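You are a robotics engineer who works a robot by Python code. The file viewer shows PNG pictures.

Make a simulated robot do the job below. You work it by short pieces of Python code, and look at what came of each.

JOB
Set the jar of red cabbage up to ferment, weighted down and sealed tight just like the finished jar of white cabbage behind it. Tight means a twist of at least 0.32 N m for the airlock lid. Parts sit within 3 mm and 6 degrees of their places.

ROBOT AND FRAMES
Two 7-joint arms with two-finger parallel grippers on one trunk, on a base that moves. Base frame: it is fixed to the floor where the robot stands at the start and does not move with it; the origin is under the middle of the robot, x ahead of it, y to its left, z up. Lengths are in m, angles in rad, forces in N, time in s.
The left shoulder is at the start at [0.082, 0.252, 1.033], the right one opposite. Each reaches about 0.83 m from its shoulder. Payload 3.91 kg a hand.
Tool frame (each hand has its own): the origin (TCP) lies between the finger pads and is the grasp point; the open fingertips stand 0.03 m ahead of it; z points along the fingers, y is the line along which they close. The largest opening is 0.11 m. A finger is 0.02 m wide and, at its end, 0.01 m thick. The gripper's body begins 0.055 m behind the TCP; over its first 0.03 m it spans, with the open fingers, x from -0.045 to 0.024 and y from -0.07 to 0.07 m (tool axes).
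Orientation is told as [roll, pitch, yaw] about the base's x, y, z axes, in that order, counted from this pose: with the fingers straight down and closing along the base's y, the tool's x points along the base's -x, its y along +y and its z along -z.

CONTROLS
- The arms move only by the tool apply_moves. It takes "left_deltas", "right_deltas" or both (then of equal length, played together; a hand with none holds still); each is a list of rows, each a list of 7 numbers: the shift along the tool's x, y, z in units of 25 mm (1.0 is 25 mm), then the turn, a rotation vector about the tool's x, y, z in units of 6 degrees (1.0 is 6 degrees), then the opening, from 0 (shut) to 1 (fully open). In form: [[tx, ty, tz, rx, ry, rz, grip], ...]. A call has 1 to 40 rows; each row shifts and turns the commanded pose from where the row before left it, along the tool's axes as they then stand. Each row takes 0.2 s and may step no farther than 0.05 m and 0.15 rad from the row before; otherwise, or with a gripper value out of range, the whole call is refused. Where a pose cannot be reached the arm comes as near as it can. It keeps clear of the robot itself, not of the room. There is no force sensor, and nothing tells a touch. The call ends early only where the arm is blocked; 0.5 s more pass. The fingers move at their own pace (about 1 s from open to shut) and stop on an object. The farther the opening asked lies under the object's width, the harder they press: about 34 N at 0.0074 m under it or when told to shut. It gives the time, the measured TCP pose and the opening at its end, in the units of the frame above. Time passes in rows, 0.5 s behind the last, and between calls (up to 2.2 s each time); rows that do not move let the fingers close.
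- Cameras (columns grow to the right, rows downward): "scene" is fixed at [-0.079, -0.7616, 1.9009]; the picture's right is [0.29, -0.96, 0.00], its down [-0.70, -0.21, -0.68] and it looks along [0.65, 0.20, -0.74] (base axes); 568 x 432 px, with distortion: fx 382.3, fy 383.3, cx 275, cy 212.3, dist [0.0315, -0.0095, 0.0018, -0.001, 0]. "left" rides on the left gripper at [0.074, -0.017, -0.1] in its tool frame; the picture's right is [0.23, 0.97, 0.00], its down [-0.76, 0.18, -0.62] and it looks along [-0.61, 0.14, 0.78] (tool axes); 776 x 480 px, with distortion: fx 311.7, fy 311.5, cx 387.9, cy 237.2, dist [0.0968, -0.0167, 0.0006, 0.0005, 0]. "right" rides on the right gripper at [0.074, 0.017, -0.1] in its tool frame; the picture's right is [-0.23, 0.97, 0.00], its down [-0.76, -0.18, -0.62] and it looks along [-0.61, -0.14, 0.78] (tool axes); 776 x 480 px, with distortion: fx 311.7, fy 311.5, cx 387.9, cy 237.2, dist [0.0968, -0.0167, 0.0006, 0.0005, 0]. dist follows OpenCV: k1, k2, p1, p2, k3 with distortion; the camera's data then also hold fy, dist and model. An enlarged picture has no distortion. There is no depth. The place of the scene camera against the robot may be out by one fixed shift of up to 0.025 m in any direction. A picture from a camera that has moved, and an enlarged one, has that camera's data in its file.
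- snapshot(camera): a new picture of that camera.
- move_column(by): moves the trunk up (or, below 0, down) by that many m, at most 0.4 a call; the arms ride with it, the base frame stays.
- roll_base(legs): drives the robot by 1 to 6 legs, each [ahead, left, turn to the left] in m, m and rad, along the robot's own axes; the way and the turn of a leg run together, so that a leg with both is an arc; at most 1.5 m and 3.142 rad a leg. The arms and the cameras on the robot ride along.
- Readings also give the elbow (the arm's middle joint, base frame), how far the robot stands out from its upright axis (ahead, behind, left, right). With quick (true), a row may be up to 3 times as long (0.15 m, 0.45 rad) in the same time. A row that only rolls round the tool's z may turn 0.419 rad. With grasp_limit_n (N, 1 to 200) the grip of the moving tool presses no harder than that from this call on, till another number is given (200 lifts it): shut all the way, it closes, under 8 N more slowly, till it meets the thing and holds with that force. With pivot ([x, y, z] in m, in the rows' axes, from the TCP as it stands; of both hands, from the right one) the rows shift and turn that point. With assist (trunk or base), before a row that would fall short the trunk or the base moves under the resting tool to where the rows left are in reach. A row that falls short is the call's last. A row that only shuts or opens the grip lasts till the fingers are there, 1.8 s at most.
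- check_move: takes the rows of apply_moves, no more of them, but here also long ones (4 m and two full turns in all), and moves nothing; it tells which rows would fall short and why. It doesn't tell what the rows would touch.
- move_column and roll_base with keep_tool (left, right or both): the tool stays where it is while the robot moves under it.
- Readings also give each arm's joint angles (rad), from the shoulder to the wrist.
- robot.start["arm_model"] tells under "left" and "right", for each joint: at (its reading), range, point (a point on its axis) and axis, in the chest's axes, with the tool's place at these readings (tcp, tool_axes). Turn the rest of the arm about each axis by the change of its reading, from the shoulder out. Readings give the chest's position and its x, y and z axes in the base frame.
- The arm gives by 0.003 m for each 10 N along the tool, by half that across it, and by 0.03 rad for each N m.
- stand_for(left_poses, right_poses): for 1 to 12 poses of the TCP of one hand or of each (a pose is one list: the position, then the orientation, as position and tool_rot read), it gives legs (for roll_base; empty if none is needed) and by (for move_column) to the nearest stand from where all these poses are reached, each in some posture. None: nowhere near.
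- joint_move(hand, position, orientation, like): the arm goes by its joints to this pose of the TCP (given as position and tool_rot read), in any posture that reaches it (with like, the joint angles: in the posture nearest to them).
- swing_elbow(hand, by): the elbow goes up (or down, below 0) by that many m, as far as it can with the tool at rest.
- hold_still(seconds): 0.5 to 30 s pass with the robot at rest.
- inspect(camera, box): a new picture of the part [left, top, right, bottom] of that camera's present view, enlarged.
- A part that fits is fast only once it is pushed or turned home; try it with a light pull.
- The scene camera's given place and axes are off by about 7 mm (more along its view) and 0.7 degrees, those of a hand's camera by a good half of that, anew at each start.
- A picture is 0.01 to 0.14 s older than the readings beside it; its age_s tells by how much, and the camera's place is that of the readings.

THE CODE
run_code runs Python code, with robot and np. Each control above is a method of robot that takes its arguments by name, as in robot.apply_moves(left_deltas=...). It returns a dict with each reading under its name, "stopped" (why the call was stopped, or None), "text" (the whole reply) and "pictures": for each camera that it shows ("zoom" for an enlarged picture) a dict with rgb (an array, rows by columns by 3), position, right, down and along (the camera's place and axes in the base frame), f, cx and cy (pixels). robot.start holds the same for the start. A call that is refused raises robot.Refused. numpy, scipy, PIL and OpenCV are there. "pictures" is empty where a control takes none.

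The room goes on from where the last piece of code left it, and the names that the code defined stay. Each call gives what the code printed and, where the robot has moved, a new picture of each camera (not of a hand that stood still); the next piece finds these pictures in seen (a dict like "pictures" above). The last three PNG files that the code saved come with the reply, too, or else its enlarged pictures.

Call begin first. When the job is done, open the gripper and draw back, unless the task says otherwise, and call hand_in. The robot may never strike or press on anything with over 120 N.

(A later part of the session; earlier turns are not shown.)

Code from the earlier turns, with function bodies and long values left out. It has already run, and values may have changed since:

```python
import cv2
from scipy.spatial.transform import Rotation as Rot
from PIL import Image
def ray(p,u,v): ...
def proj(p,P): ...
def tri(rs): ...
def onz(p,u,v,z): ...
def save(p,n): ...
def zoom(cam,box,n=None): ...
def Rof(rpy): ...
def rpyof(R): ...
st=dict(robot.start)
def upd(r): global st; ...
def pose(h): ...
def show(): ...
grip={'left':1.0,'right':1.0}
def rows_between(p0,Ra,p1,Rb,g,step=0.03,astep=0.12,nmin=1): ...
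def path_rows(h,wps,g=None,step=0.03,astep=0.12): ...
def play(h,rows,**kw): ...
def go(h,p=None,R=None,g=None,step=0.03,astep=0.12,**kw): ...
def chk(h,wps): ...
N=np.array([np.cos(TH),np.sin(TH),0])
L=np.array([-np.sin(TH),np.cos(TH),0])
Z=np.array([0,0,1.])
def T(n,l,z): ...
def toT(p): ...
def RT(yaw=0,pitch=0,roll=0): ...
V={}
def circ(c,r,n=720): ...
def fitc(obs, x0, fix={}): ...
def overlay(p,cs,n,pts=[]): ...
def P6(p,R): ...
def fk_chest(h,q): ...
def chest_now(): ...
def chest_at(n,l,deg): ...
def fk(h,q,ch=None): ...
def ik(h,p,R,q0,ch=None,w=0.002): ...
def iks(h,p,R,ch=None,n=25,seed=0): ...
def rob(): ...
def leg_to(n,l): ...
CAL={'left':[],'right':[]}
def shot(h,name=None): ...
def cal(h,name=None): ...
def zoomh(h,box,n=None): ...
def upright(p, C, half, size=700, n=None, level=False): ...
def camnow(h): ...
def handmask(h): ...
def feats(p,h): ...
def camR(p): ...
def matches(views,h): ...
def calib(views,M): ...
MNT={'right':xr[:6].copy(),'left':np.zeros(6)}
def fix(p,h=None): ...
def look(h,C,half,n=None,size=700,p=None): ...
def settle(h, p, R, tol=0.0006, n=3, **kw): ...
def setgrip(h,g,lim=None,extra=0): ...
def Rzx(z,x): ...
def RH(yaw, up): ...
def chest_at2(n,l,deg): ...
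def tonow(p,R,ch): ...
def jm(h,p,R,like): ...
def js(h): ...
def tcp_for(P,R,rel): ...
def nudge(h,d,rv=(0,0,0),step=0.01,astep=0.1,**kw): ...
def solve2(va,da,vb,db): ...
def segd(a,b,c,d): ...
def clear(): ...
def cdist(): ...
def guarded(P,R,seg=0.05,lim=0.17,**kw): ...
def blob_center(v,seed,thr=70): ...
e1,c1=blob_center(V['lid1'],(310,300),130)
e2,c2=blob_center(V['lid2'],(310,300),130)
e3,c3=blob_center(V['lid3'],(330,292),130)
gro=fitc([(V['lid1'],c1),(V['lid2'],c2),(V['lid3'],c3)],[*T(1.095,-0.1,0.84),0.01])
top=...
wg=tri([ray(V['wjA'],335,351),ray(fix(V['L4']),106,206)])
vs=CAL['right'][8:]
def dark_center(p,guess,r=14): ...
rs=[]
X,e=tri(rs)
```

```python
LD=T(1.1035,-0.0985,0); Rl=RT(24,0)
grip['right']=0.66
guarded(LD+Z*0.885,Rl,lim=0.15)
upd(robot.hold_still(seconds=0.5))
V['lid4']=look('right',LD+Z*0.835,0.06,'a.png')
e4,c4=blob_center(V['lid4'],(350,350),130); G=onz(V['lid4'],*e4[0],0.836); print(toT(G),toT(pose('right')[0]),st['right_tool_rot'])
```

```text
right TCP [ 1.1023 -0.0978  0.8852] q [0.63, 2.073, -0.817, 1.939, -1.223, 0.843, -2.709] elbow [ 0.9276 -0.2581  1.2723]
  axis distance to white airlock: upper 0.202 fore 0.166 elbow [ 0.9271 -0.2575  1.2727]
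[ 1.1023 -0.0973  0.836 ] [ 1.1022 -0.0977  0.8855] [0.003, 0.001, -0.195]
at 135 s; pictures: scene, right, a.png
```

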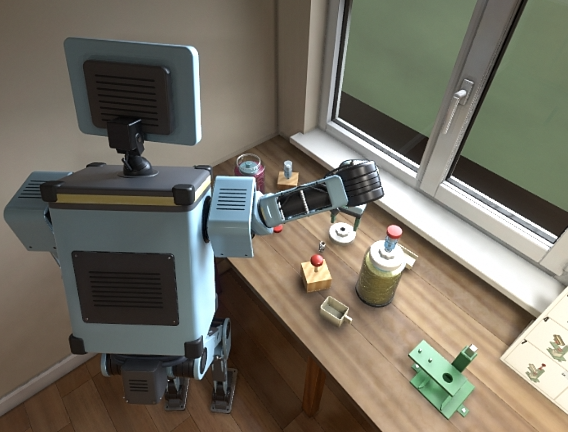

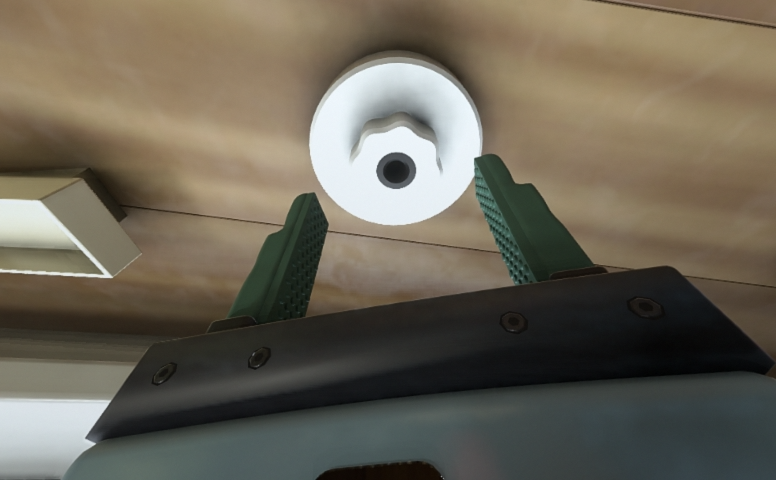

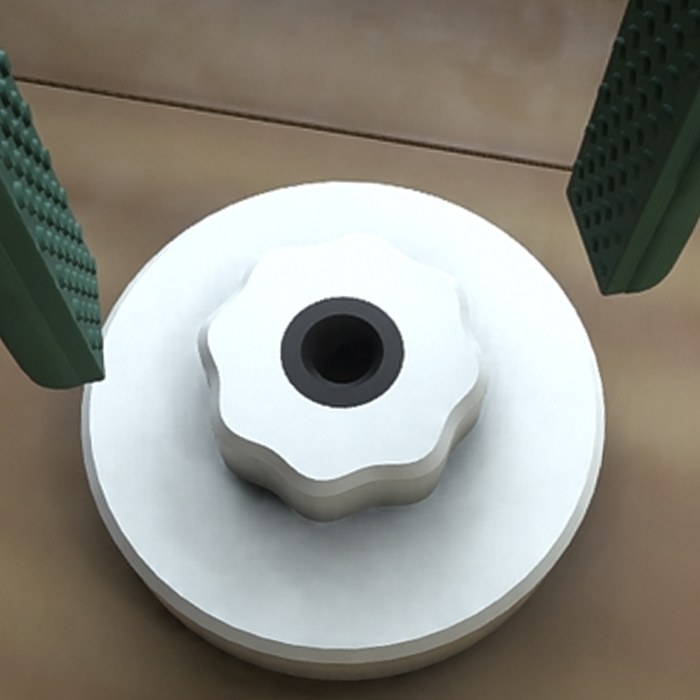

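```python
nudge('right',-Z*0.034,step=0.008); clear()
V['lid5']=look('right',LD+Z*0.83,0.06,'a.png')
V['lid5L']=look('left',LD+Z*0.83,0.07,'b.png')
```

```text
nudged right asked [ -0.  -0. -34.] read [  1.3  -2.5 -34. ] T [ 1.1047 -0.099   0.8515] rpy [0.003, 0.001, -0.195] open 0.0729
  axis distance to white airlock: upper 0.18 fore 0.151 elbow [ 0.9399 -0.256   1.2515]
at 137 s; pictures: scene, right, a.png, b.png
```

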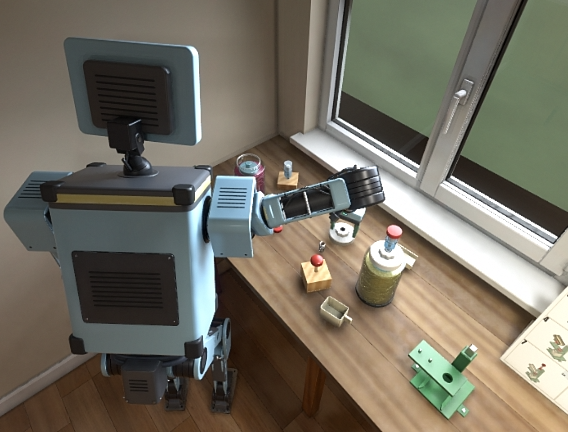

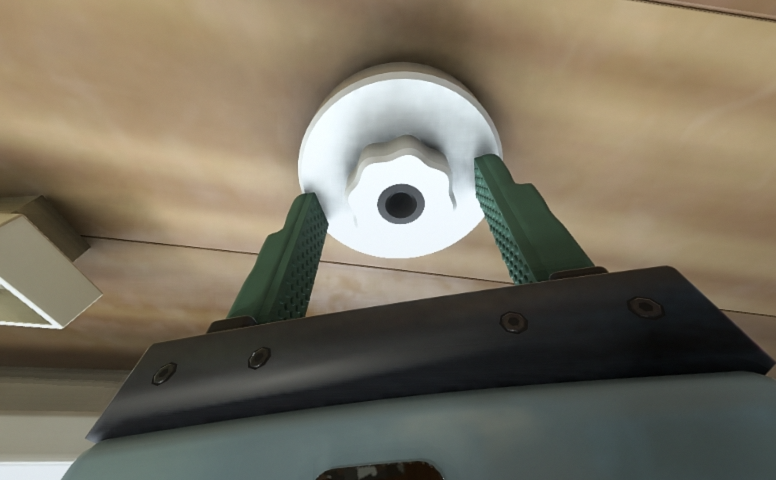

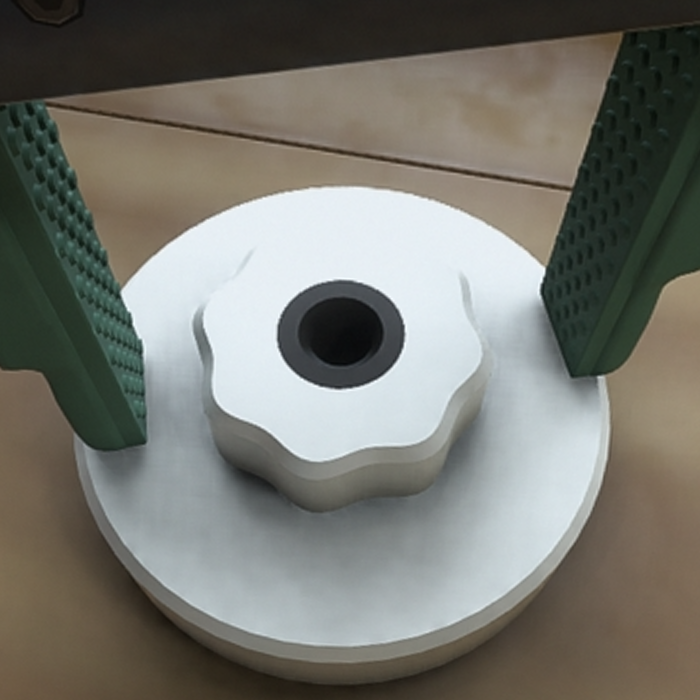

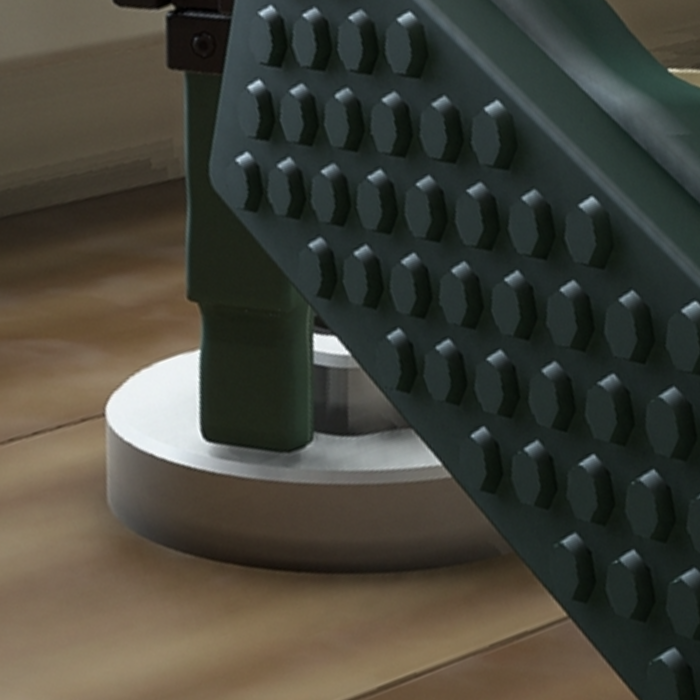

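```python
def gro_tool(zg,n=None):
    P,R=pose('right'); v=look('right',P+R@[0,0,P[2]-zg],0.06,n)
    e,c=blob_center(v,(350,350),130); G=onz(v,*e[0],zg); P,R=pose('right'); 
    print('grommet in tool mm',R.T@(G-P)*1000,'dia',max(e[1])/v['f']*np.linalg.norm(G-v['position'])); return G,v
G,v=gro_tool(0.836)
nudge('right',(G-pose('right')[0])*[1,1,0])
G,v=gro_tool(0.836)
setgrip('right',0.0,30,1)
G,v=gro_tool(0.836,'a.png'); Pg,Rg=pose('right'); grel=Rg.T@(G-Pg)
nudge('right',Z*0.03,step=0.008)
G,v=gro_tool(pose('right')[0][2]-grel[2],'b.png')
```

```text
grommet in tool mm [ 1.2046  2.6036 15.5091] dia 0.02081502409919466
nudged right asked [-0.6835  2.8363 -0.    ] read [-1.7  2.9 -0.1] T [ 1.1016 -0.0976  0.8514] rpy [0.003, 0.001, -0.195] open 0.0729
grommet in tool mm [-1.631  -0.6854 15.3964] dia 0.02088579551942895
right opening 0.0457 [ 0.8439 -0.7149  0.8516]
grommet in tool mm [-1.8019  0.03   15.5982] dia 0.02091508532816313
nudged right asked [ 0.  0. 30.] read [ 1.6  1.4 30.4] T [ 1.1022 -0.0957  0.882 ] rpy [0.0, 0.0, -0.197] open 0.0453
grommet in tool mm [ 0.3544 -0.9167 15.5982] dia 0.020844503409130275
at 140 s; pictures: scene, right, a.png, b.png
```

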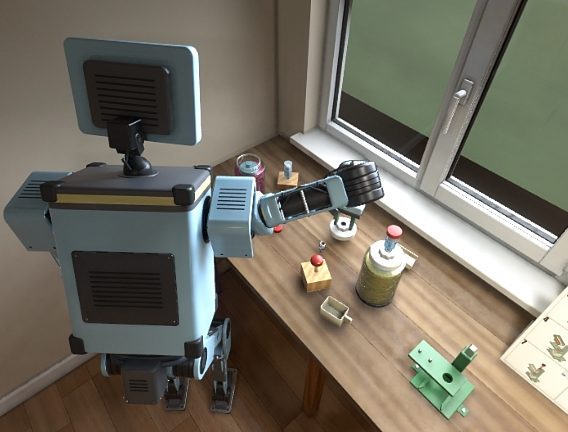

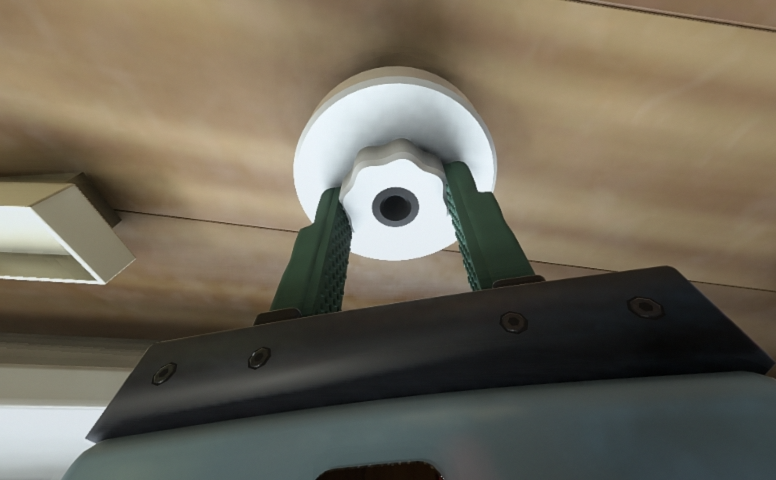

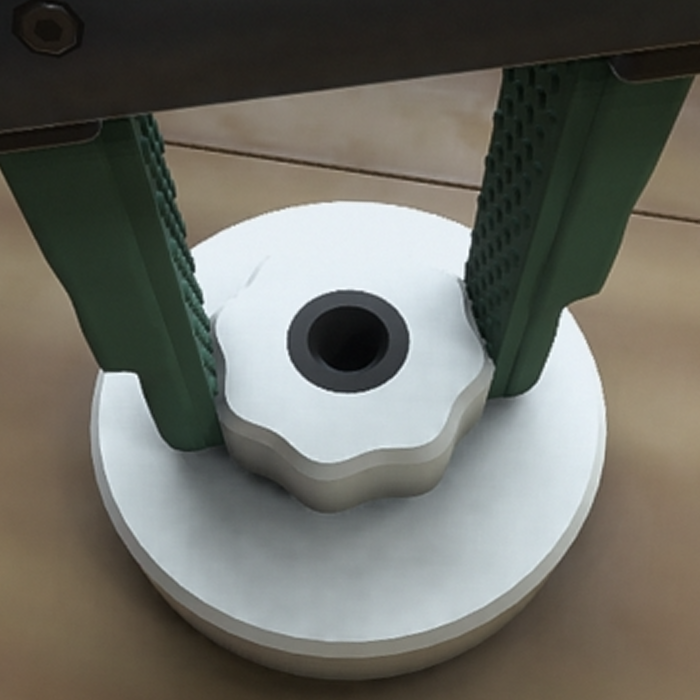

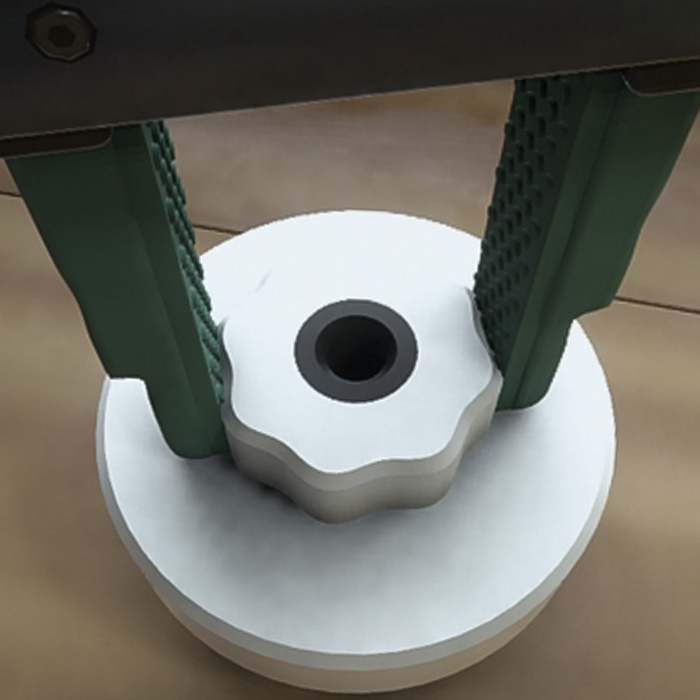

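```python
M=[]
for p in CAL['right']:
    P,R=p['pose']; t=R.T@(p['position']-P); rr=R.T@camR(p); M.append((t,rr))
tm=np.mean([m[0] for m in M],0); Rm=Rot.from_matrix([m[1] for m in M]).mean().as_matrix()
print(tm,Rm)
for t,rr in M: print((t-tm)*1000,np.degrees(Rot.from_matrix(rr@Rm.T).as_rotvec()))
```

```text
[ 0.0739  0.0171 -0.1003] [[-0.2272 -0.7616 -0.6069]
 [ 0.9738 -0.1774 -0.142 ]
 [ 0.0005 -0.6233  0.782 ]]
[-0.6292 -2.1773 -0.2394] [ 0.008   0.0784 -0.1539]
[0.12   0.2026 0.5664] [ 0.0581 -0.0471  0.0955]
[-0.1959  1.9377  0.3795] [0.0093 0.0071 0.0831]
[-1.3169  0.5842 -0.6302] [-0.0845 -0.0677 -0.0553]
[-0.3954 -0.0714  1.2615] [-0.0623  0.0813  0.1277]
[-0.8745  0.1646  0.9998] [-0.1166  0.103   0.0813]
[1.1099 1.4277 1.0829] [ 0.0826  0.0358 -0.0689]
[ 0.2528 -0.2345  0.4635] [-0.0117 -0.097  -0.1479]
[ 0.2294  0.9395 -0.4938] [0.0602 0.0379 0.0706]
[-0.9253 -0.6356 -0.7273] [-0.0862 -0.0955  0.0498]
[ 1.7645 -0.3253 -0.7757] [ 0.11   -0.0724  0.0356]
[-0.2211 -2.0645 -0.6197] [-0.0765  0.077  -0.0095]
[ 0.3442  0.8387 -0.5087] [ 0.0798 -0.0271 -0.0458]
[-0.6314  0.2218 -0.4389] [-0.0105  0.0757 -0.0532]
[ 1.3689 -0.8081 -0.3199] [ 0.0401 -0.0892 -0.0093]
at 140 s; pictures: none, as the robot has not moved
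```

```python
NOM={}
for h,sg in (('right',1),('left',-1)):
    M=[(p['pose'][1].T@(p['position']-p['pose'][0]),p['pose'][1].T@camR(p)) for p in CAL[h]]
    NOM[h]=(np.array([0.074,0.017*sg,-0.1]),Rot.from_matrix([m[1] for m in M]).mean().as_matrix())
    print(np.mean([m[0] for m in M],0))
def fix(p,h=None):
    h=h or p['hand'];q=dict(p);R=camR(p);x=MNT[h];O=np.array(p['position'])
    if 'pose' in p:
        P,Q=p['pose'];O=(O+P+Q@NOM[h][0])/2;R=Rot.from_matrix([R,Q@NOM[h][1]]).mean().as_matrix()
        q['tool']=(O-R@NOM[h][1].T@NOM[h][0],R@NOM[h][1].T)
    q['position']=O+R@x[:3];R2=R@Rot.from_rotvec(x[3:]).as_matrix()
    q['right'],q['down'],q['along']=R2.T; q['raw']=p
    return q
def intool(v,u,w,zt):
    P,R=v['src']['tool'];o,d=ray(v,u,w);o=R.T@(o-P);d=R.T@d
    return o+d*(zt-o[2])/d[2]
def gro_in(n=None,zt=0.0156):
    P,R=pose('right'); v=look('right',P+R@[0,0,zt],0.06,n)
    e,c=blob_center(v,(350,350),130); g=intool(v,*e[0],zt); print('grommet in tool mm',g*1000); return g,v
grel,v=gro_in()
guarded(T(1.08,-0.06,0.98),RT(28,0),lim=0.15)
guarded(T(1.0,0.12,1.10),RT(55,0),lim=0.15)
grel,v=gro_in()
```

```text
[ 0.0739  0.0171 -0.1003]
[ 0.0738 -0.0173 -0.1002]
grommet in tool mm [-0.5103 -0.5668 15.6   ]
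right TCP [ 1.08   -0.0618  0.9785] q [0.716, 2.229, -0.66, 2.049, -1.089, 1.014, -2.721] elbow [ 0.89   -0.2567  1.3188]
  axis distance to white airlock: upper 0.257 fore 0.223 elbow [ 0.8924 -0.2553  1.3198]
right TCP [0.9987 0.1226 1.1021] q [0.318, 2.271, 0.288, 2.03, -0.908, 1.34, -2.695] elbow [ 0.927  -0.1753  1.3473]
  axis distance to white airlock: upper 0.297 fore 0.299 elbow [ 0.928  -0.1737  1.3444]
grommet in tool mm [-0.5088 -0.5943 15.6   ]
at 147 s; pictures: scene, right, 269_zoom.png, 279_zoom.png
```

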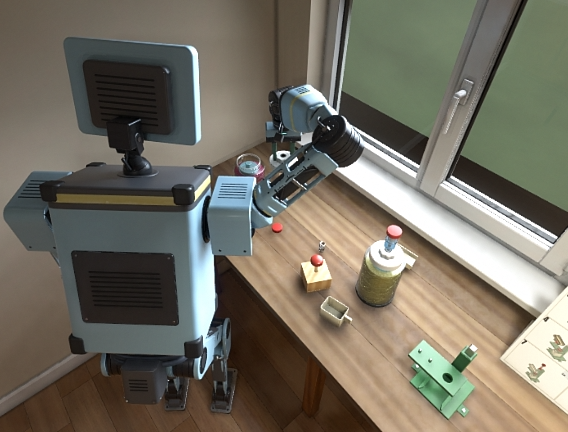

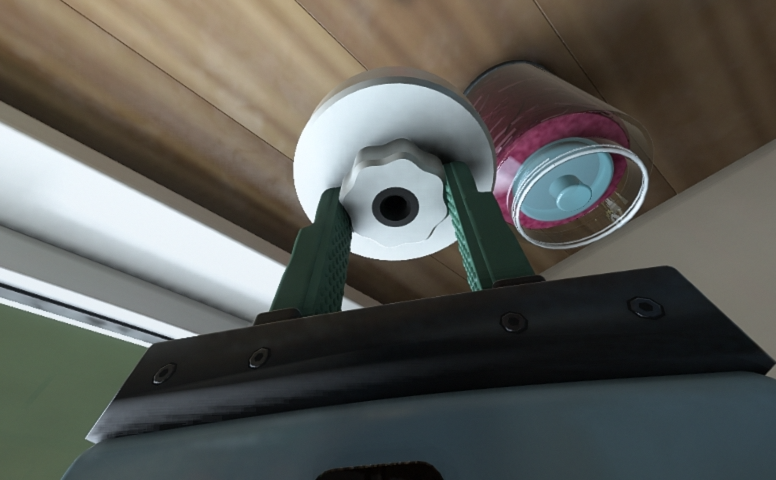

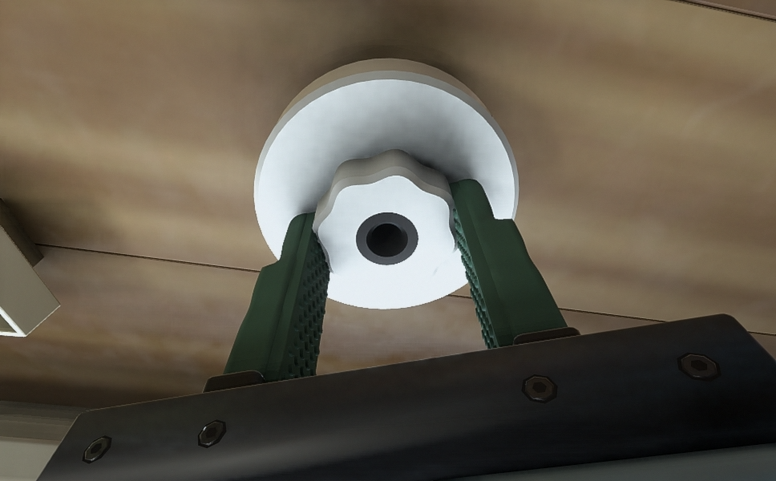

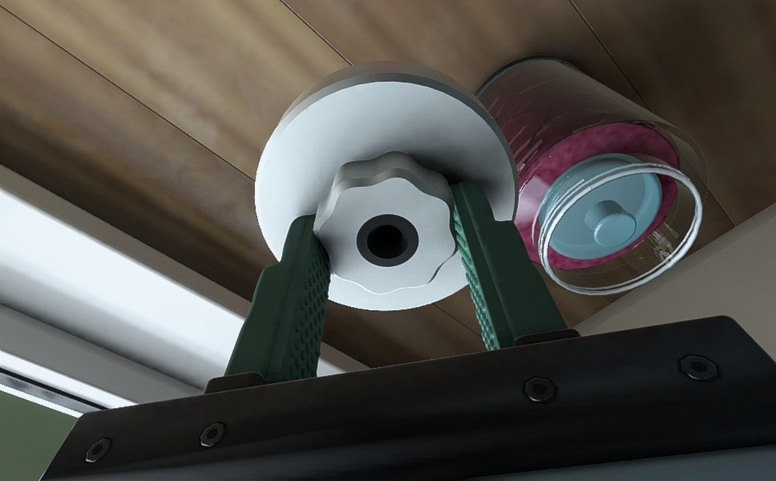

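```python
J=T(0.9448,0.2597,0); Rs=RT(80,0)
lrel=np.array([grel[0],grel[1],0.0526])
go('right',tcp_for(J+Z*1.045,Rs,lrel),Rs); js('right')
upd(robot.hold_still(seconds=0.5))
nudge('right',(tcp_for(J+Z*1.008,Rs,lrel)-pose('right')[0]),step=0.01); js('right')
V['l1L']=look('left',J+Z*1.0,0.07,'a.png')
V['l1R']=look('right',J+Z*1.0,0.07,'b.png')
```

```text
right at [ 0.9188 -0.3315  1.0952] rpy [0.    0.004 0.784] open 0.0453 err [-2.1582  0.8375 -2.4   ] [-0.1617  0.1625  0.1199]
right TCP [0.9419 0.2587 1.0952] q [-0.286, 2.403, 0.988, 1.85, -1.019, 1.452, -2.768] elbow [ 0.9786 -0.0458  1.3091]
nudged right asked [  1.9582  -0.9375 -34.5   ] read [  2.1  -2.9 -33.8] T [0.9454 0.2578 1.0613] rpy [-0.002, 0.006, 0.781] open 0.0453
right TCP [0.9454 0.2578 1.0613] q [-0.379, 2.368, 1.019, 1.888, -1.105, 1.422, -2.73] elbow [ 0.9941 -0.0448  1.2847]
at 150 s; pictures: scene, right, a.png, b.png
```

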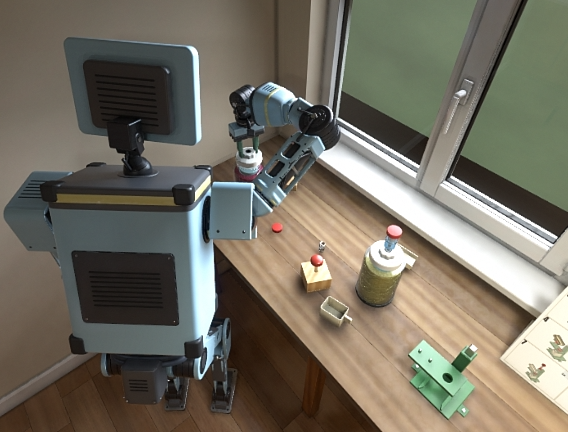

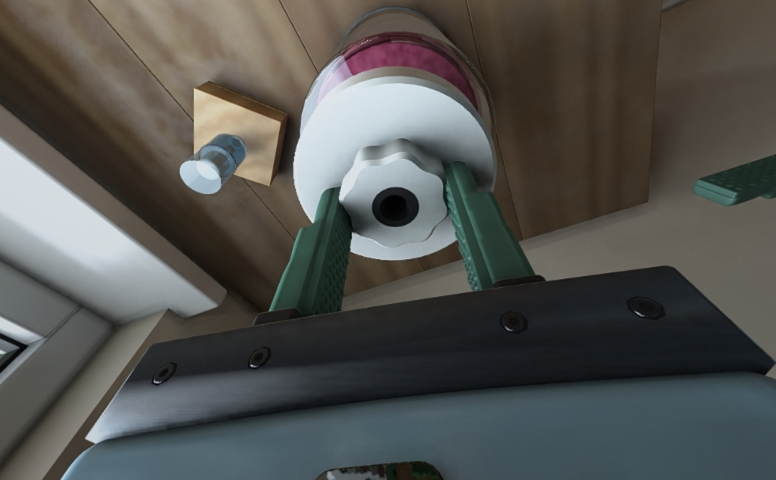

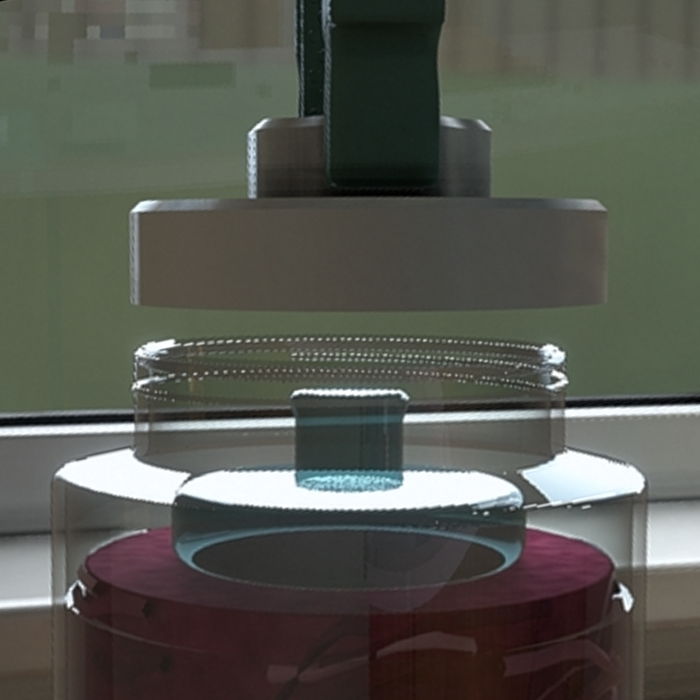

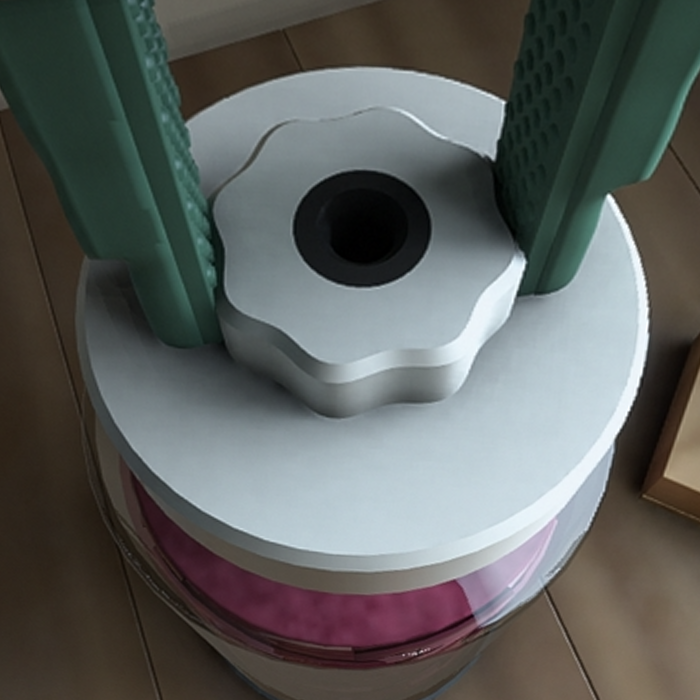

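```python
d=solve2(V['l1L'],-0.0037,V['l1R'],-0.0026);print(toT(d))
nudge('right',d-Z*0.005,step=0.004)
upd(robot.hold_still(seconds=0.5))
V['l2L']=look('left',J+Z*1.0,0.07,'a.png')
V['l2R']=look('right',J+Z*0.98,0.08,'b.png')
```

```text
[-0.0013  0.0042  0.    ]
nudged right asked [ 1.4207  4.1865 -5.    ] read [ 1.4  4.3 -4. ] T [0.944  0.2621 1.0573] rpy [-0.002, 0.008, 0.783] open 0.0453
at 151 s; pictures: scene, right, a.png, b.png
```

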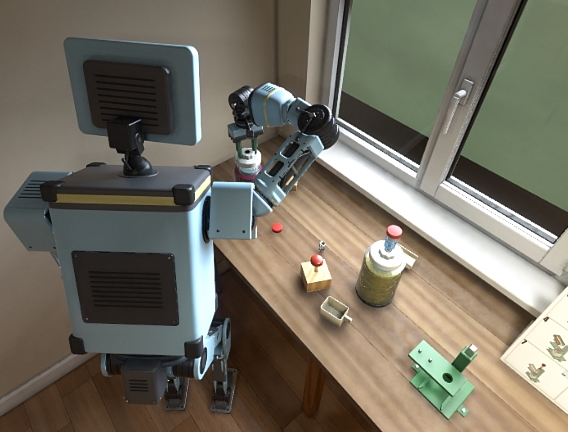

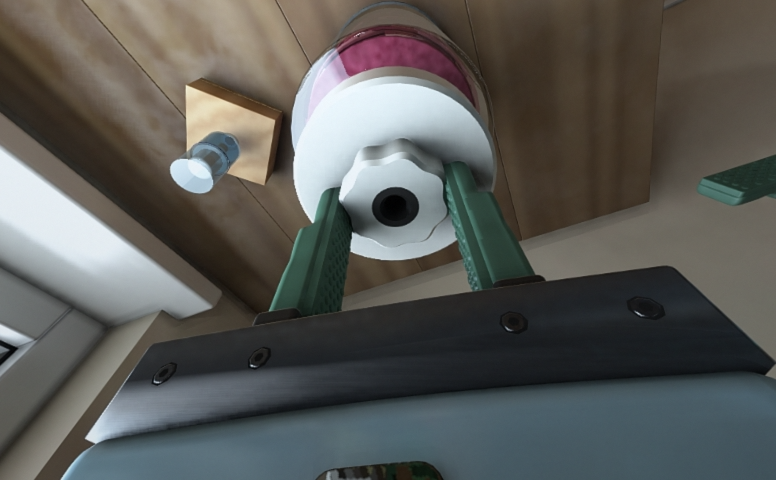

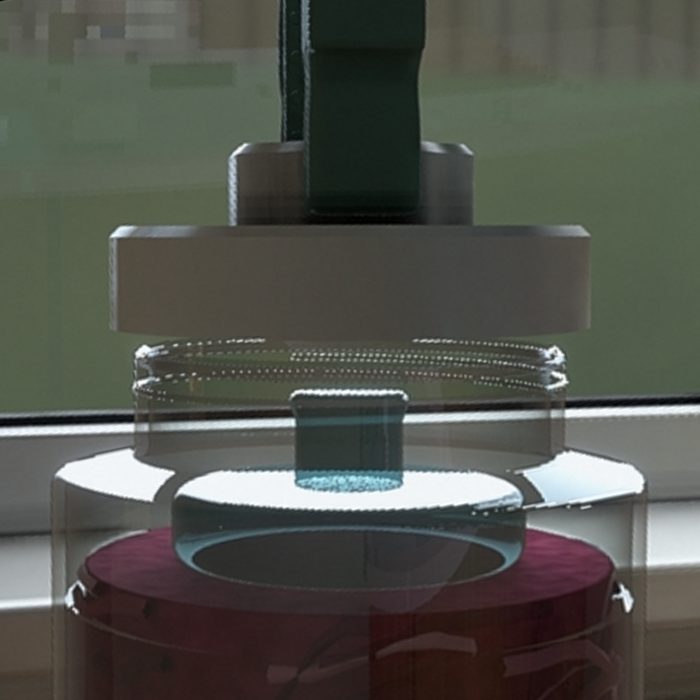

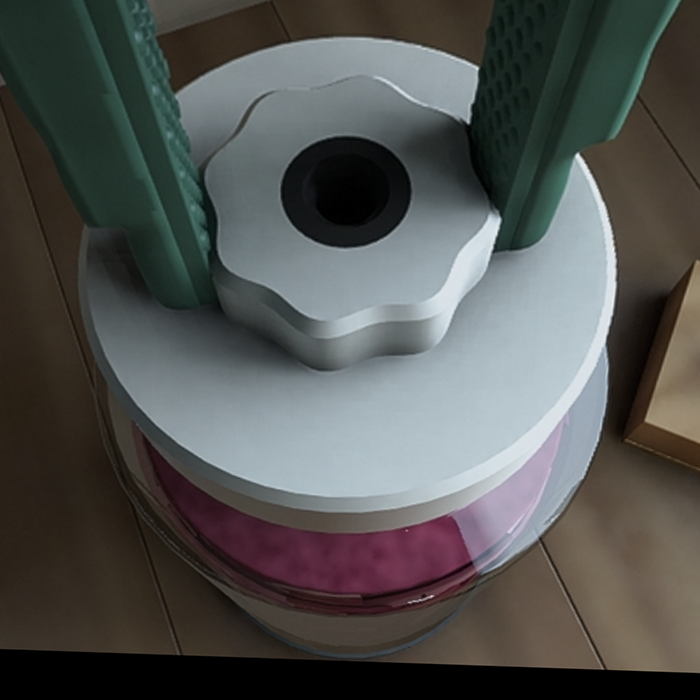

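```python
def track(ref,new,box,m=(25,130)):
    x0,y0,x1,y1=box; g=lambda v: cv2.GaussianBlur(v['rgb'].astype(np.float32).mean(2),(0,0),1.2)
    A=g(ref)[y0:y1,x0:x1];B=g(new);X0,Y0=max(0,x0-m[0]),max(0,y0-m[1]);B=B[Y0:y1+m[1],X0:x1+m[0]]
    c=cv2.matchTemplate(B,A,cv2.TM_CCOEFF_NORMED);_,mx,_,(u,v)=cv2.minMaxLoc(c)
    def sub(a,b,cc): 
        d=a-2*b+cc; return 0 if d==0 else 0.5*(a-cc)/d
    du=sub(*c[v,u-1:u+2]) if 0<u<c.shape[1]-1 else 0; dv=sub(*c[v-1:v+2,u]) if 0<v<c.shape[0]-1 else 0
    return np.array([X0+u+du-x0,Y0+v+dv-y0]),mx
ref=V['l2L']
def lidpos(n=None):
    v=look('left',J+Z*1.0,0.07,n)
    a,m1=track(ref,v,(95,215,200,270));a2,m3=track(ref,v,(520,215,605,270)); b,m2=track(ref,v,(45,520,655,640),(25,25))
    print('  lid moved mm (right,down)',((a-b)*0.2).round(2),((a2-b)*0.2).round(2),'jar px',b.round(1),round(m1,2),round(m3,2),round(m2,2)); return ((a+a2)/2-b)*0.2,v
cum=0
for dz in [0.004,0.004,0.003,0.003]:
    nudge('right',-Z*dz,step=0.002); cum+=dz*1000
    m,v=lidpos('a.png'); print('cmd',cum)
    if cum-m[1]>1.8: break
```

```text
nudged right asked [-0. -0. -4.] read [ 0.5  0.  -4.4] T [0.9446 0.2623 1.0529] rpy [0.001, 0.007, 0.782] open 0.0453
  lid moved mm (right,down) [0.86 3.11] [0.67 3.2 ] jar px [-0.6  0.2] 0.96 0.86 1.0
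cmd 4.0
nudged right asked [-0. -0. -4.] read [-0.6  0.6 -0.7] T [0.9438 0.2624 1.0522] rpy [-0.013, 0.004, 0.782] open 0.0453
  lid moved mm (right,down) [0.6  5.46] [-0.08  5.65] jar px [ 0.9 -0.4] 0.82 0.61 1.0
cmd 8.0
at 153 s; pictures: scene, right, a.png
```

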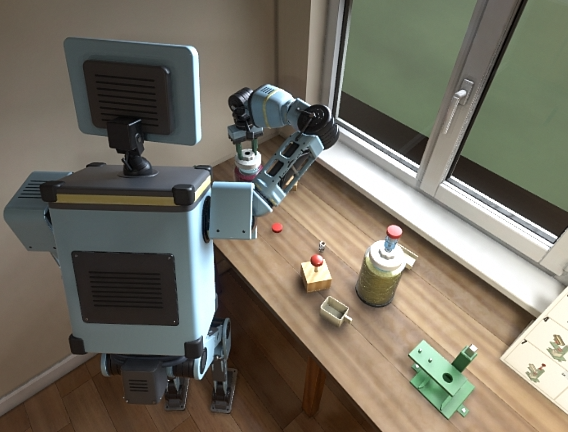

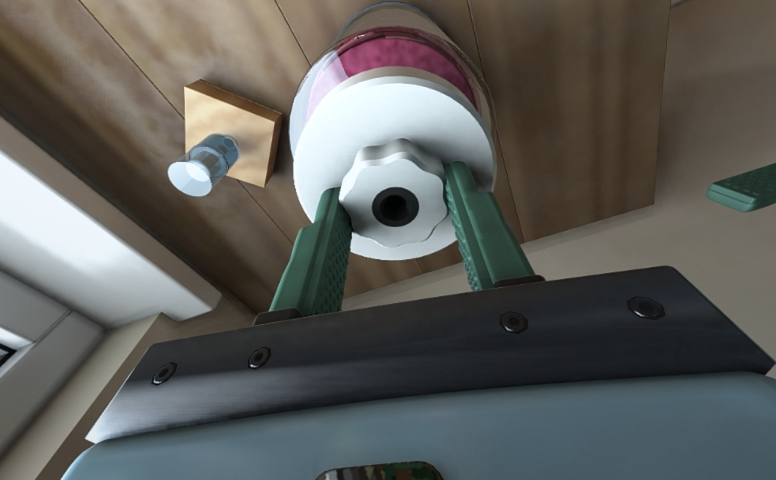

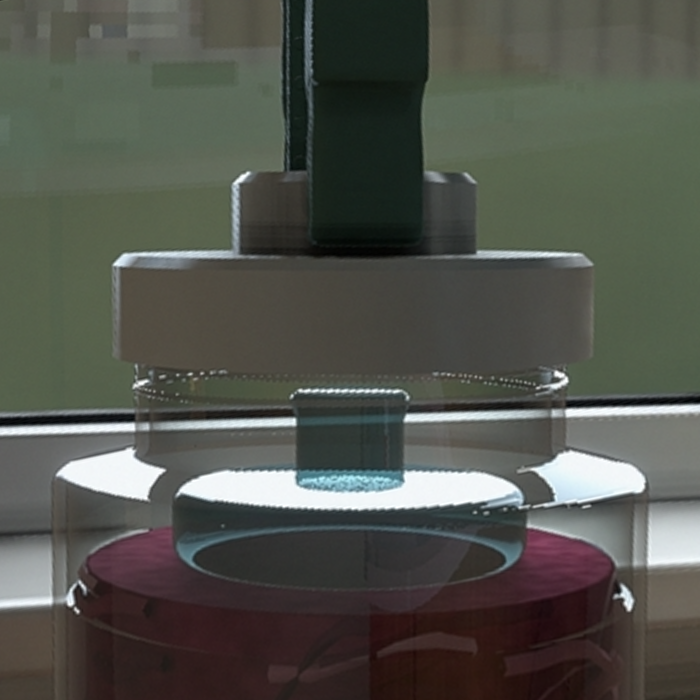

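```python
nudge('right',Z*0.006,step=0.002)
upd(robot.hold_still(seconds=0.5))
m,vL=lidpos('a.png')
vR=look('right',J+Z*0.985,0.085,None,size=1000)
im=np.clip((vR['rgb']/255.)**0.6*255,0,255).astype(np.uint8); Image.fromarray(im).save('b.png')
print(toT(vR['right']),toT(vL['right']),toT(vL['along']))
```

```text
nudged right asked [0. 0. 6.] read [ 0.3 -1.2  2.7] T [0.9447 0.2616 1.0549] rpy [0.001, 0.005, 0.781] open 0.0453
  lid moved mm (right,down) [0.58 2.66] [0.51 2.78] jar px [-0.9 -0.1] 0.97 0.9 1.0
[ 0.9322 -0.3618  0.    ] [-0.2871 -0.9579  0.    ] [ 0.9557 -0.2865 -0.0675]
at 154 s; pictures: scene, right, a.png, b.png
```

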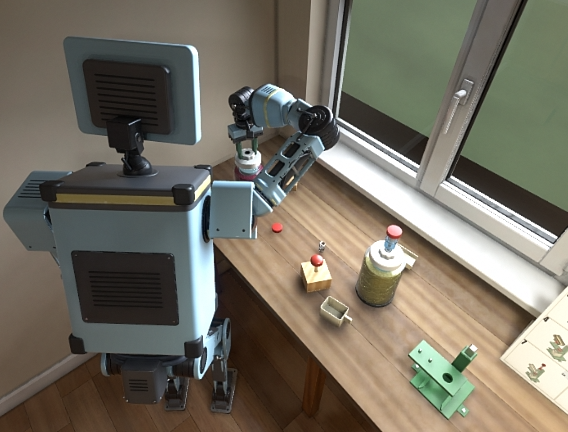

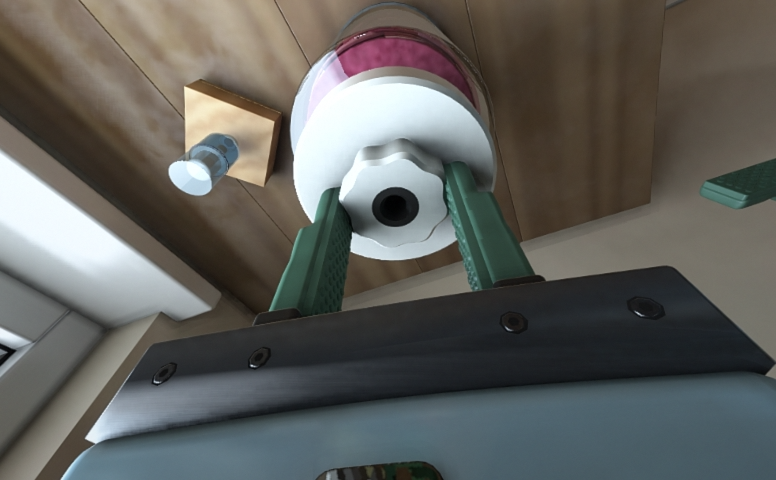

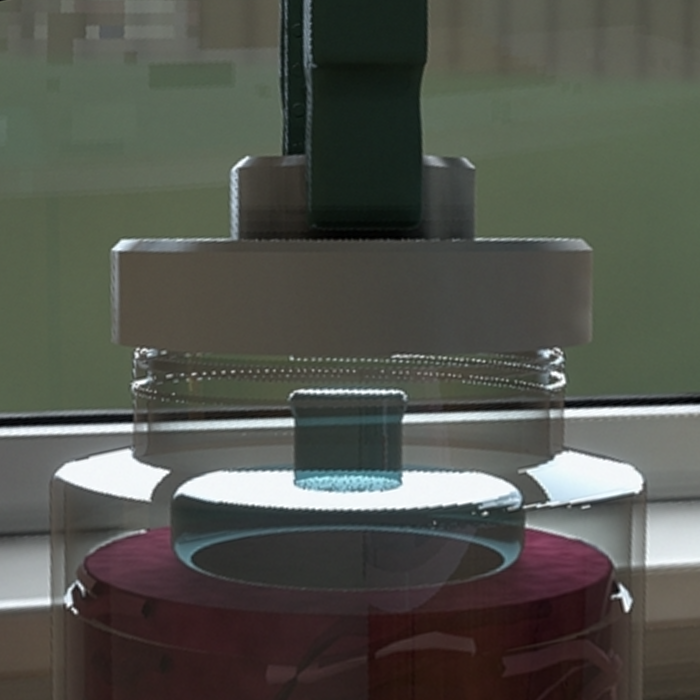

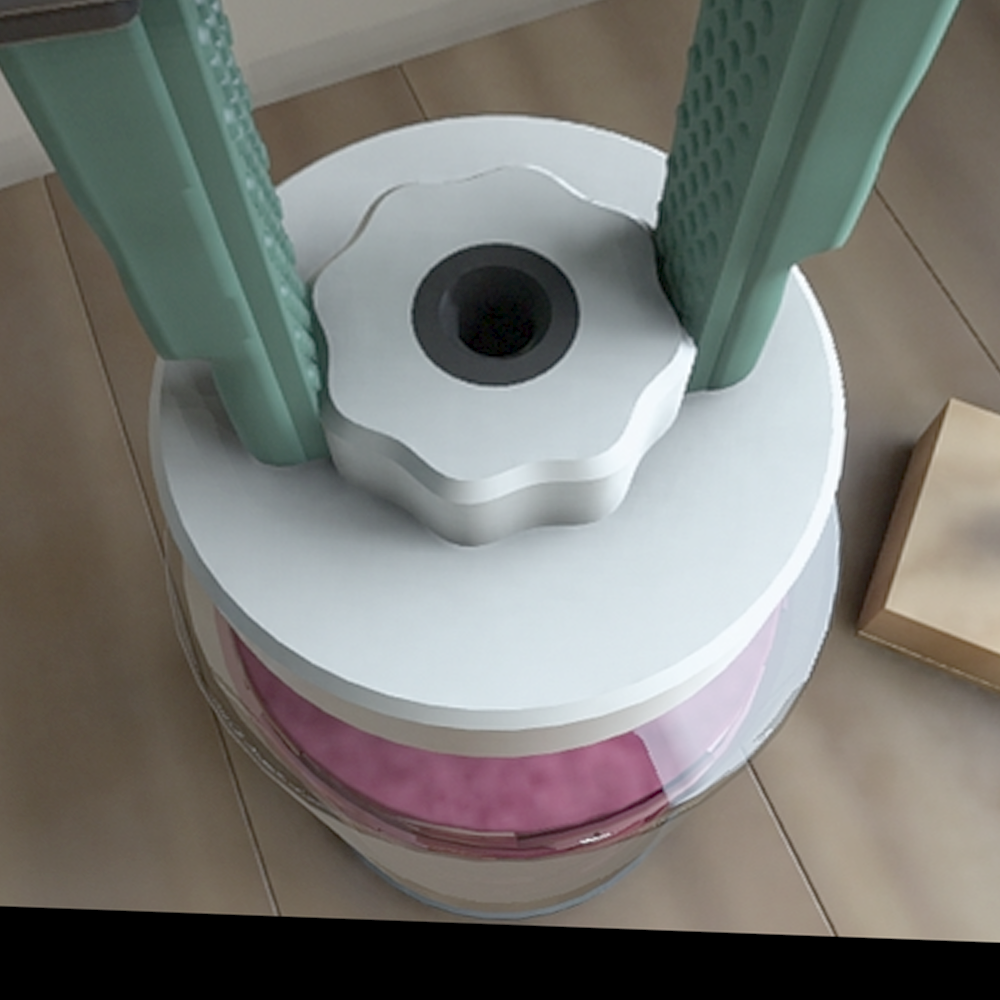

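```python
d=solve2(vL,-0.0004,vR,0.0011);print(toT(d))
nudge('right',d,rv=(0,-0.004,0))
m,vL=lidpos()
cum=m[1]
for dz in [0.003,0.002,0.003,0.003]:
    nudge('right',-Z*dz,step=0.0015); cum+=dz*1000
    m,v=lidpos('a.png'); print('cmd',cum)
    if cum-m[1]>1.6: break
```

```text
[0.0012 0.0001 0.    ]
nudged right asked [ 1.0153 -0.6462  0.    ] read [ 1.3  1.8 -0.4] T [0.9444 0.2638 1.0548] rpy [-0.006, -0.002, 0.785] open 0.0453
  lid moved mm (right,down) [-0.49  2.65] [-0.84  2.98] jar px [-0.5 -0.9] 0.95 0.83 1.0
nudged right asked [-0. -0. -3.] read [-0.2 -2.6 -4.1] T [0.9457 0.2616 1.0507] rpy [-0.003, -0.002, 0.782] open 0.0453
  lid moved mm (right,down) [0.18 5.07] [-0.75  5.9 ] jar px [ 0.4 -1.2] 0.86 0.64 1.0
cmd 5.8160706
nudged right asked [-0. -0. -2.] read [1.1 1.4 0.4] T [0.9458 0.2634 1.0511] rpy [-0.005, -0.002, 0.782] open 0.0453
  lid moved mm (right,down) [-0.2   5.96] [-1.    6.74] jar px [-0.5 -0.9] 0.83 0.61 1.0
cmd 7.8160706
nudged right asked [-0. -0. -3.] read [-1.6  0.4 -4.8] T [0.9443 0.2628 1.0463] rpy [-0.005, -0.002, 0.782] open 0.0453
  lid moved mm (right,down) [-0.19  8.86] [ -3.45 -25.19] jar px [-0.7 -1. ] 0.78 0.57 1.0
cmd 10.816071
at 157 s; pictures: scene, right, a.png
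```

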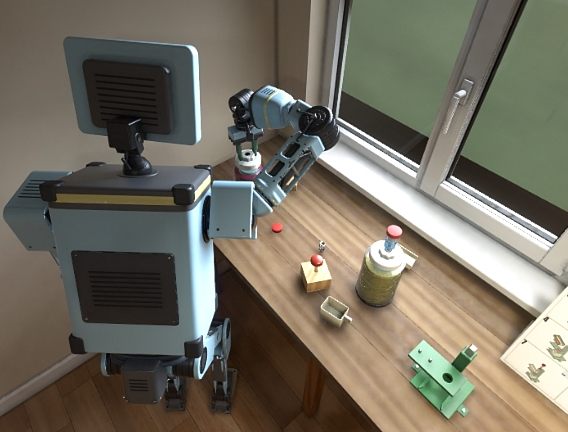

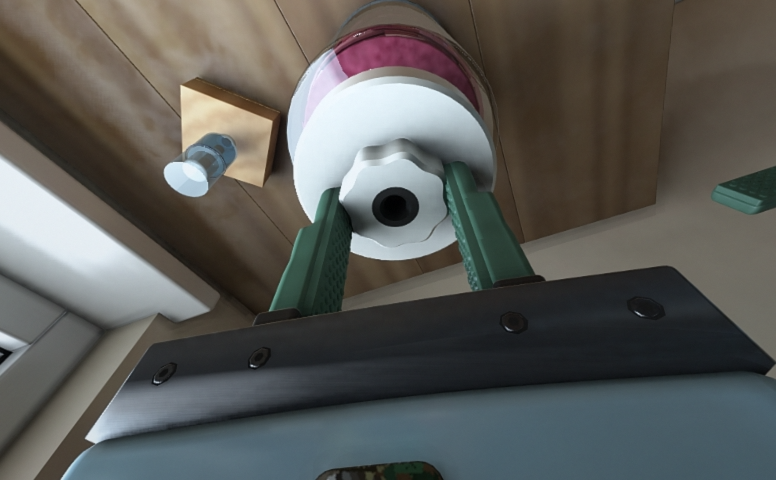

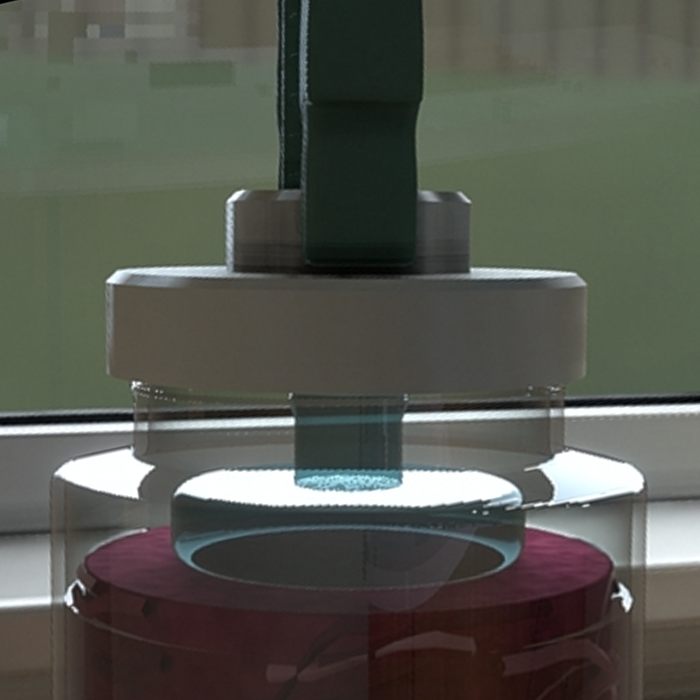

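```python
ref=v
def lidpos(n=None):
    v=look('left',J+Z*1.0,0.07,n)
    a,m1=track(ref,v,(95,255,200,310),(20,70));a2,m3=track(ref,v,(500,255,600,310),(20,70)); b,m2=track(ref,v,(45,520,655,640),(25,25))
    print('  lid moved mm (right,down)',((a-b)*0.2).round(2),((a2-b)*0.2).round(2),'jar px',b.round(1),round(m1,2),round(m3,2),round(m2,2)); return ((a+a2)/2-b)*0.2,v
cum=0
for dz in [0.003,0.003,0.002,0.002,0.002]:
    nudge('right',-Z*dz,step=0.0015); cum+=dz*1000
    m,v=lidpos('a.png'); print('cmd',cum)
    if cum-m[1]>1.6: break
```

```text
nudged right asked [-0. -0. -3.] read [ 1.6  0.2 -0.6] T [0.9455 0.2639 1.0457] rpy [-0.005, -0.004, 0.782] open 0.0453
  lid moved mm (right,down) [-0.01  2.98] [0.04 3.05] jar px [ 0.1 -0.1] 0.98 0.97 1.0
cmd 3.0
nudged right asked [-0. -0. -3.] read [-1.3 -2.1 -4.7] T [0.9456 0.2614 1.041 ] rpy [-0.003, -0.002, 0.782] open 0.0454
  lid moved mm (right,down) [0.79 6.55] [0.55 6.51] jar px [0.2 0.5] 0.94 0.92 1.0
cmd 6.0
nudged right asked [-0. -0. -2.] read [0. 0. 0.] T [0.9456 0.2614 1.041 ] rpy [-0.003, -0.002, 0.782] open 0.0452
  lid moved mm (right,down) [0.85 6.82] [0.44 6.67] jar px [-2.6  0. ] 0.94 0.92 1.0
cmd 8.0
nudged right asked [-0. -0. -2.] read [0. 0. 0.] T [0.9456 0.2614 1.041 ] rpy [-0.003, -0.002, 0.782] open 0.0452
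  lid moved mm (right,down) [0.86 6.8 ] [0.43 6.64] jar px [-2.3  0.2] 0.94 0.92 1.0
cmd 10.0
at 160 s; pictures: scene, right, a.png
```

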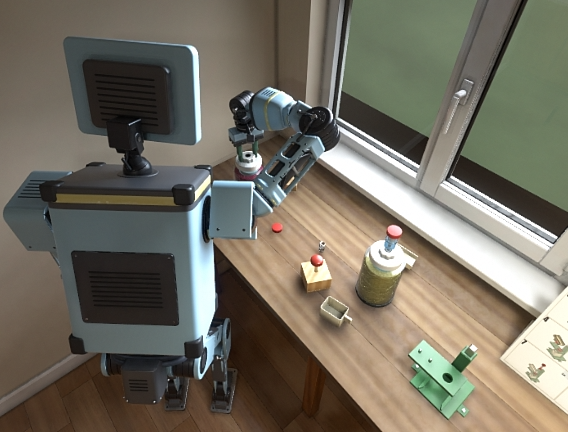

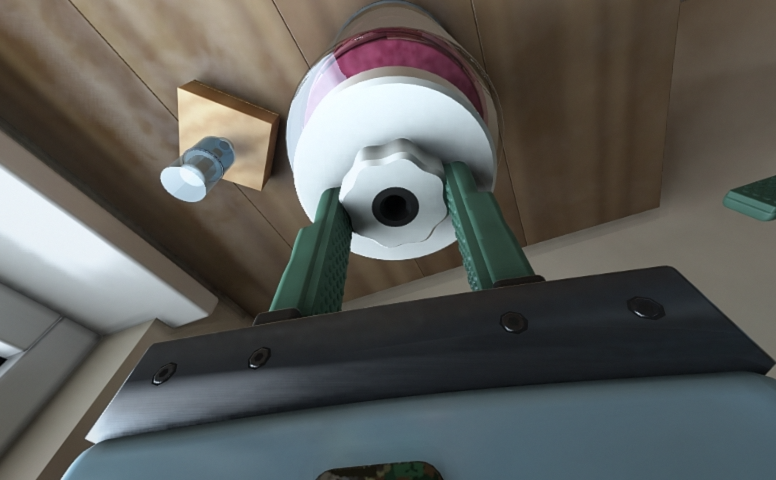

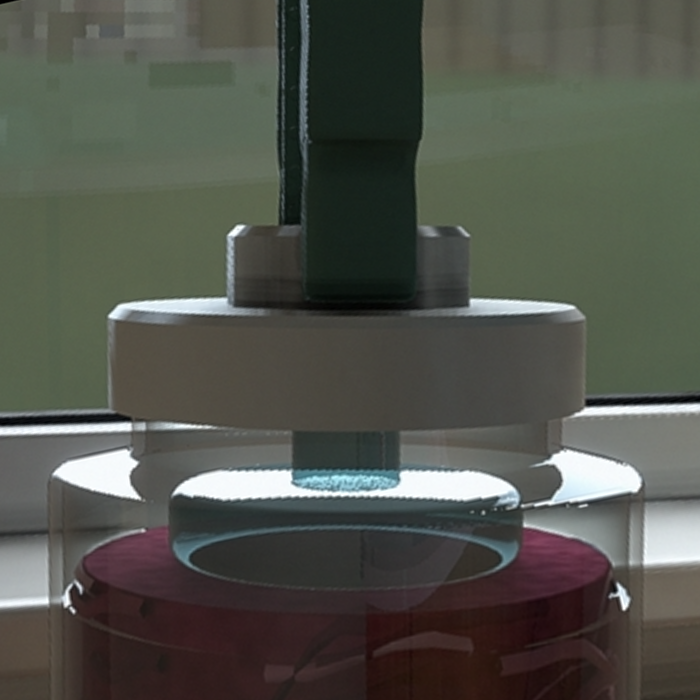

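```python
ref=v
refJ=look('left',J+Z*0.92,0.075,'b.png')
def jarturn(n=None):
    w=look('left',J+Z*0.92,0.075,n)
    a,m1=track(refJ,w,(270,230,430,480),(200,20)); b,m2=track(refJ,w,(40,60,150,150),(25,25)); b2,m3=track(refJ,w,(560,60,670,150),(25,25))
    bb=(b+b2)/2; s=(a-bb)[0]*0.075/350*0.84
    ang=np.degrees(np.arcsin(np.clip(s/0.054,-1,1)))
    print('  jar turned deg (+ = anticlockwise)',round(ang,2),'jar px',bb.round(1),round(m1,2),round(m2,2),round(m3,2)); return ang
def lidpos(n=None):
    v=look('left',J+Z*1.0,0.07,n)
    a,m1=track(ref,v,(95,295,200,350),(20,50));a2,m3=track(ref,v,(500,295,600,350),(20,50)); b,m2=track(ref,v,(45,440,655,600),(25,25))
    print('  lid moved mm (right,down)',((a-b)*0.2).round(2),((a2-b)*0.2).round(2),'jar px',b.round(1),round(m1,2),round(m3,2),round(m2,2)); return ((a+a2)/2-b)*0.2,v
def tyaw():
    R=pose('right')[1]; x=-R[:,0]; return np.degrees(np.arctan2(x@L,x@N))
cmdyaw=tyaw(); print(cmdyaw)
def twist(deg,dz=0,per=6.0):
    global cmdyaw
    n=int(np.ceil(abs(deg)/per))
    rows=[[0,0,dz/0.025/n,0,0,deg/n/6,grip['right']]]*n
    r=play('right',rows,pivot=[float(grel[0]),float(grel[1]),0.04]); cmdyaw-=deg
    lag=(tyaw()-cmdyaw+180)%360-180
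    print('twist',deg,'cmd yaw',round(cmdyaw,1),'lag deg',round(lag,2),'T',toT(pose('right')[0]),'rp',st['right_tool_rot'][:2],'j7',st['right_joint angles'][6],'open',st['right_opening'])
    return lag
for i in range(2):
    lag=twist(30,0.0002); lidpos('a.png'); ja=jarturn('c.png')
    if abs(ja)>3 or abs(lag)>2: break
```

```text
80.00529957923038
twist 30 cmd yaw 50.0 lag deg 0.21 T [0.9462 0.2613 1.0406] rp [-0.004, -0.003] j7 -2.213 open 0.0452
  lid moved mm (right,down) [0.04 0.37] [0.03 0.32] jar px [-1.1  0.4] 1.0 1.0 1.0
  jar turned deg (+ = anticlockwise) 0.02 jar px [-1.2  0.5] 1.0 1.0 1.0
twist 30 cmd yaw 20.0 lag deg -0.05 T [0.9464 0.2615 1.0405] rp [-0.003, -0.008] j7 -1.703 open 0.0452
  lid moved mm (right,down) [-0.09  0.67] [0.1 0.7] jar px [-2.2 -0.4] 0.99 0.99 0.99
  jar turned deg (+ = anticlockwise) 0.02 jar px [-2.4 -0.2] 1.0 1.0 1.0
at 163 s; pictures: scene, right, b.png, a.png, c.png
```

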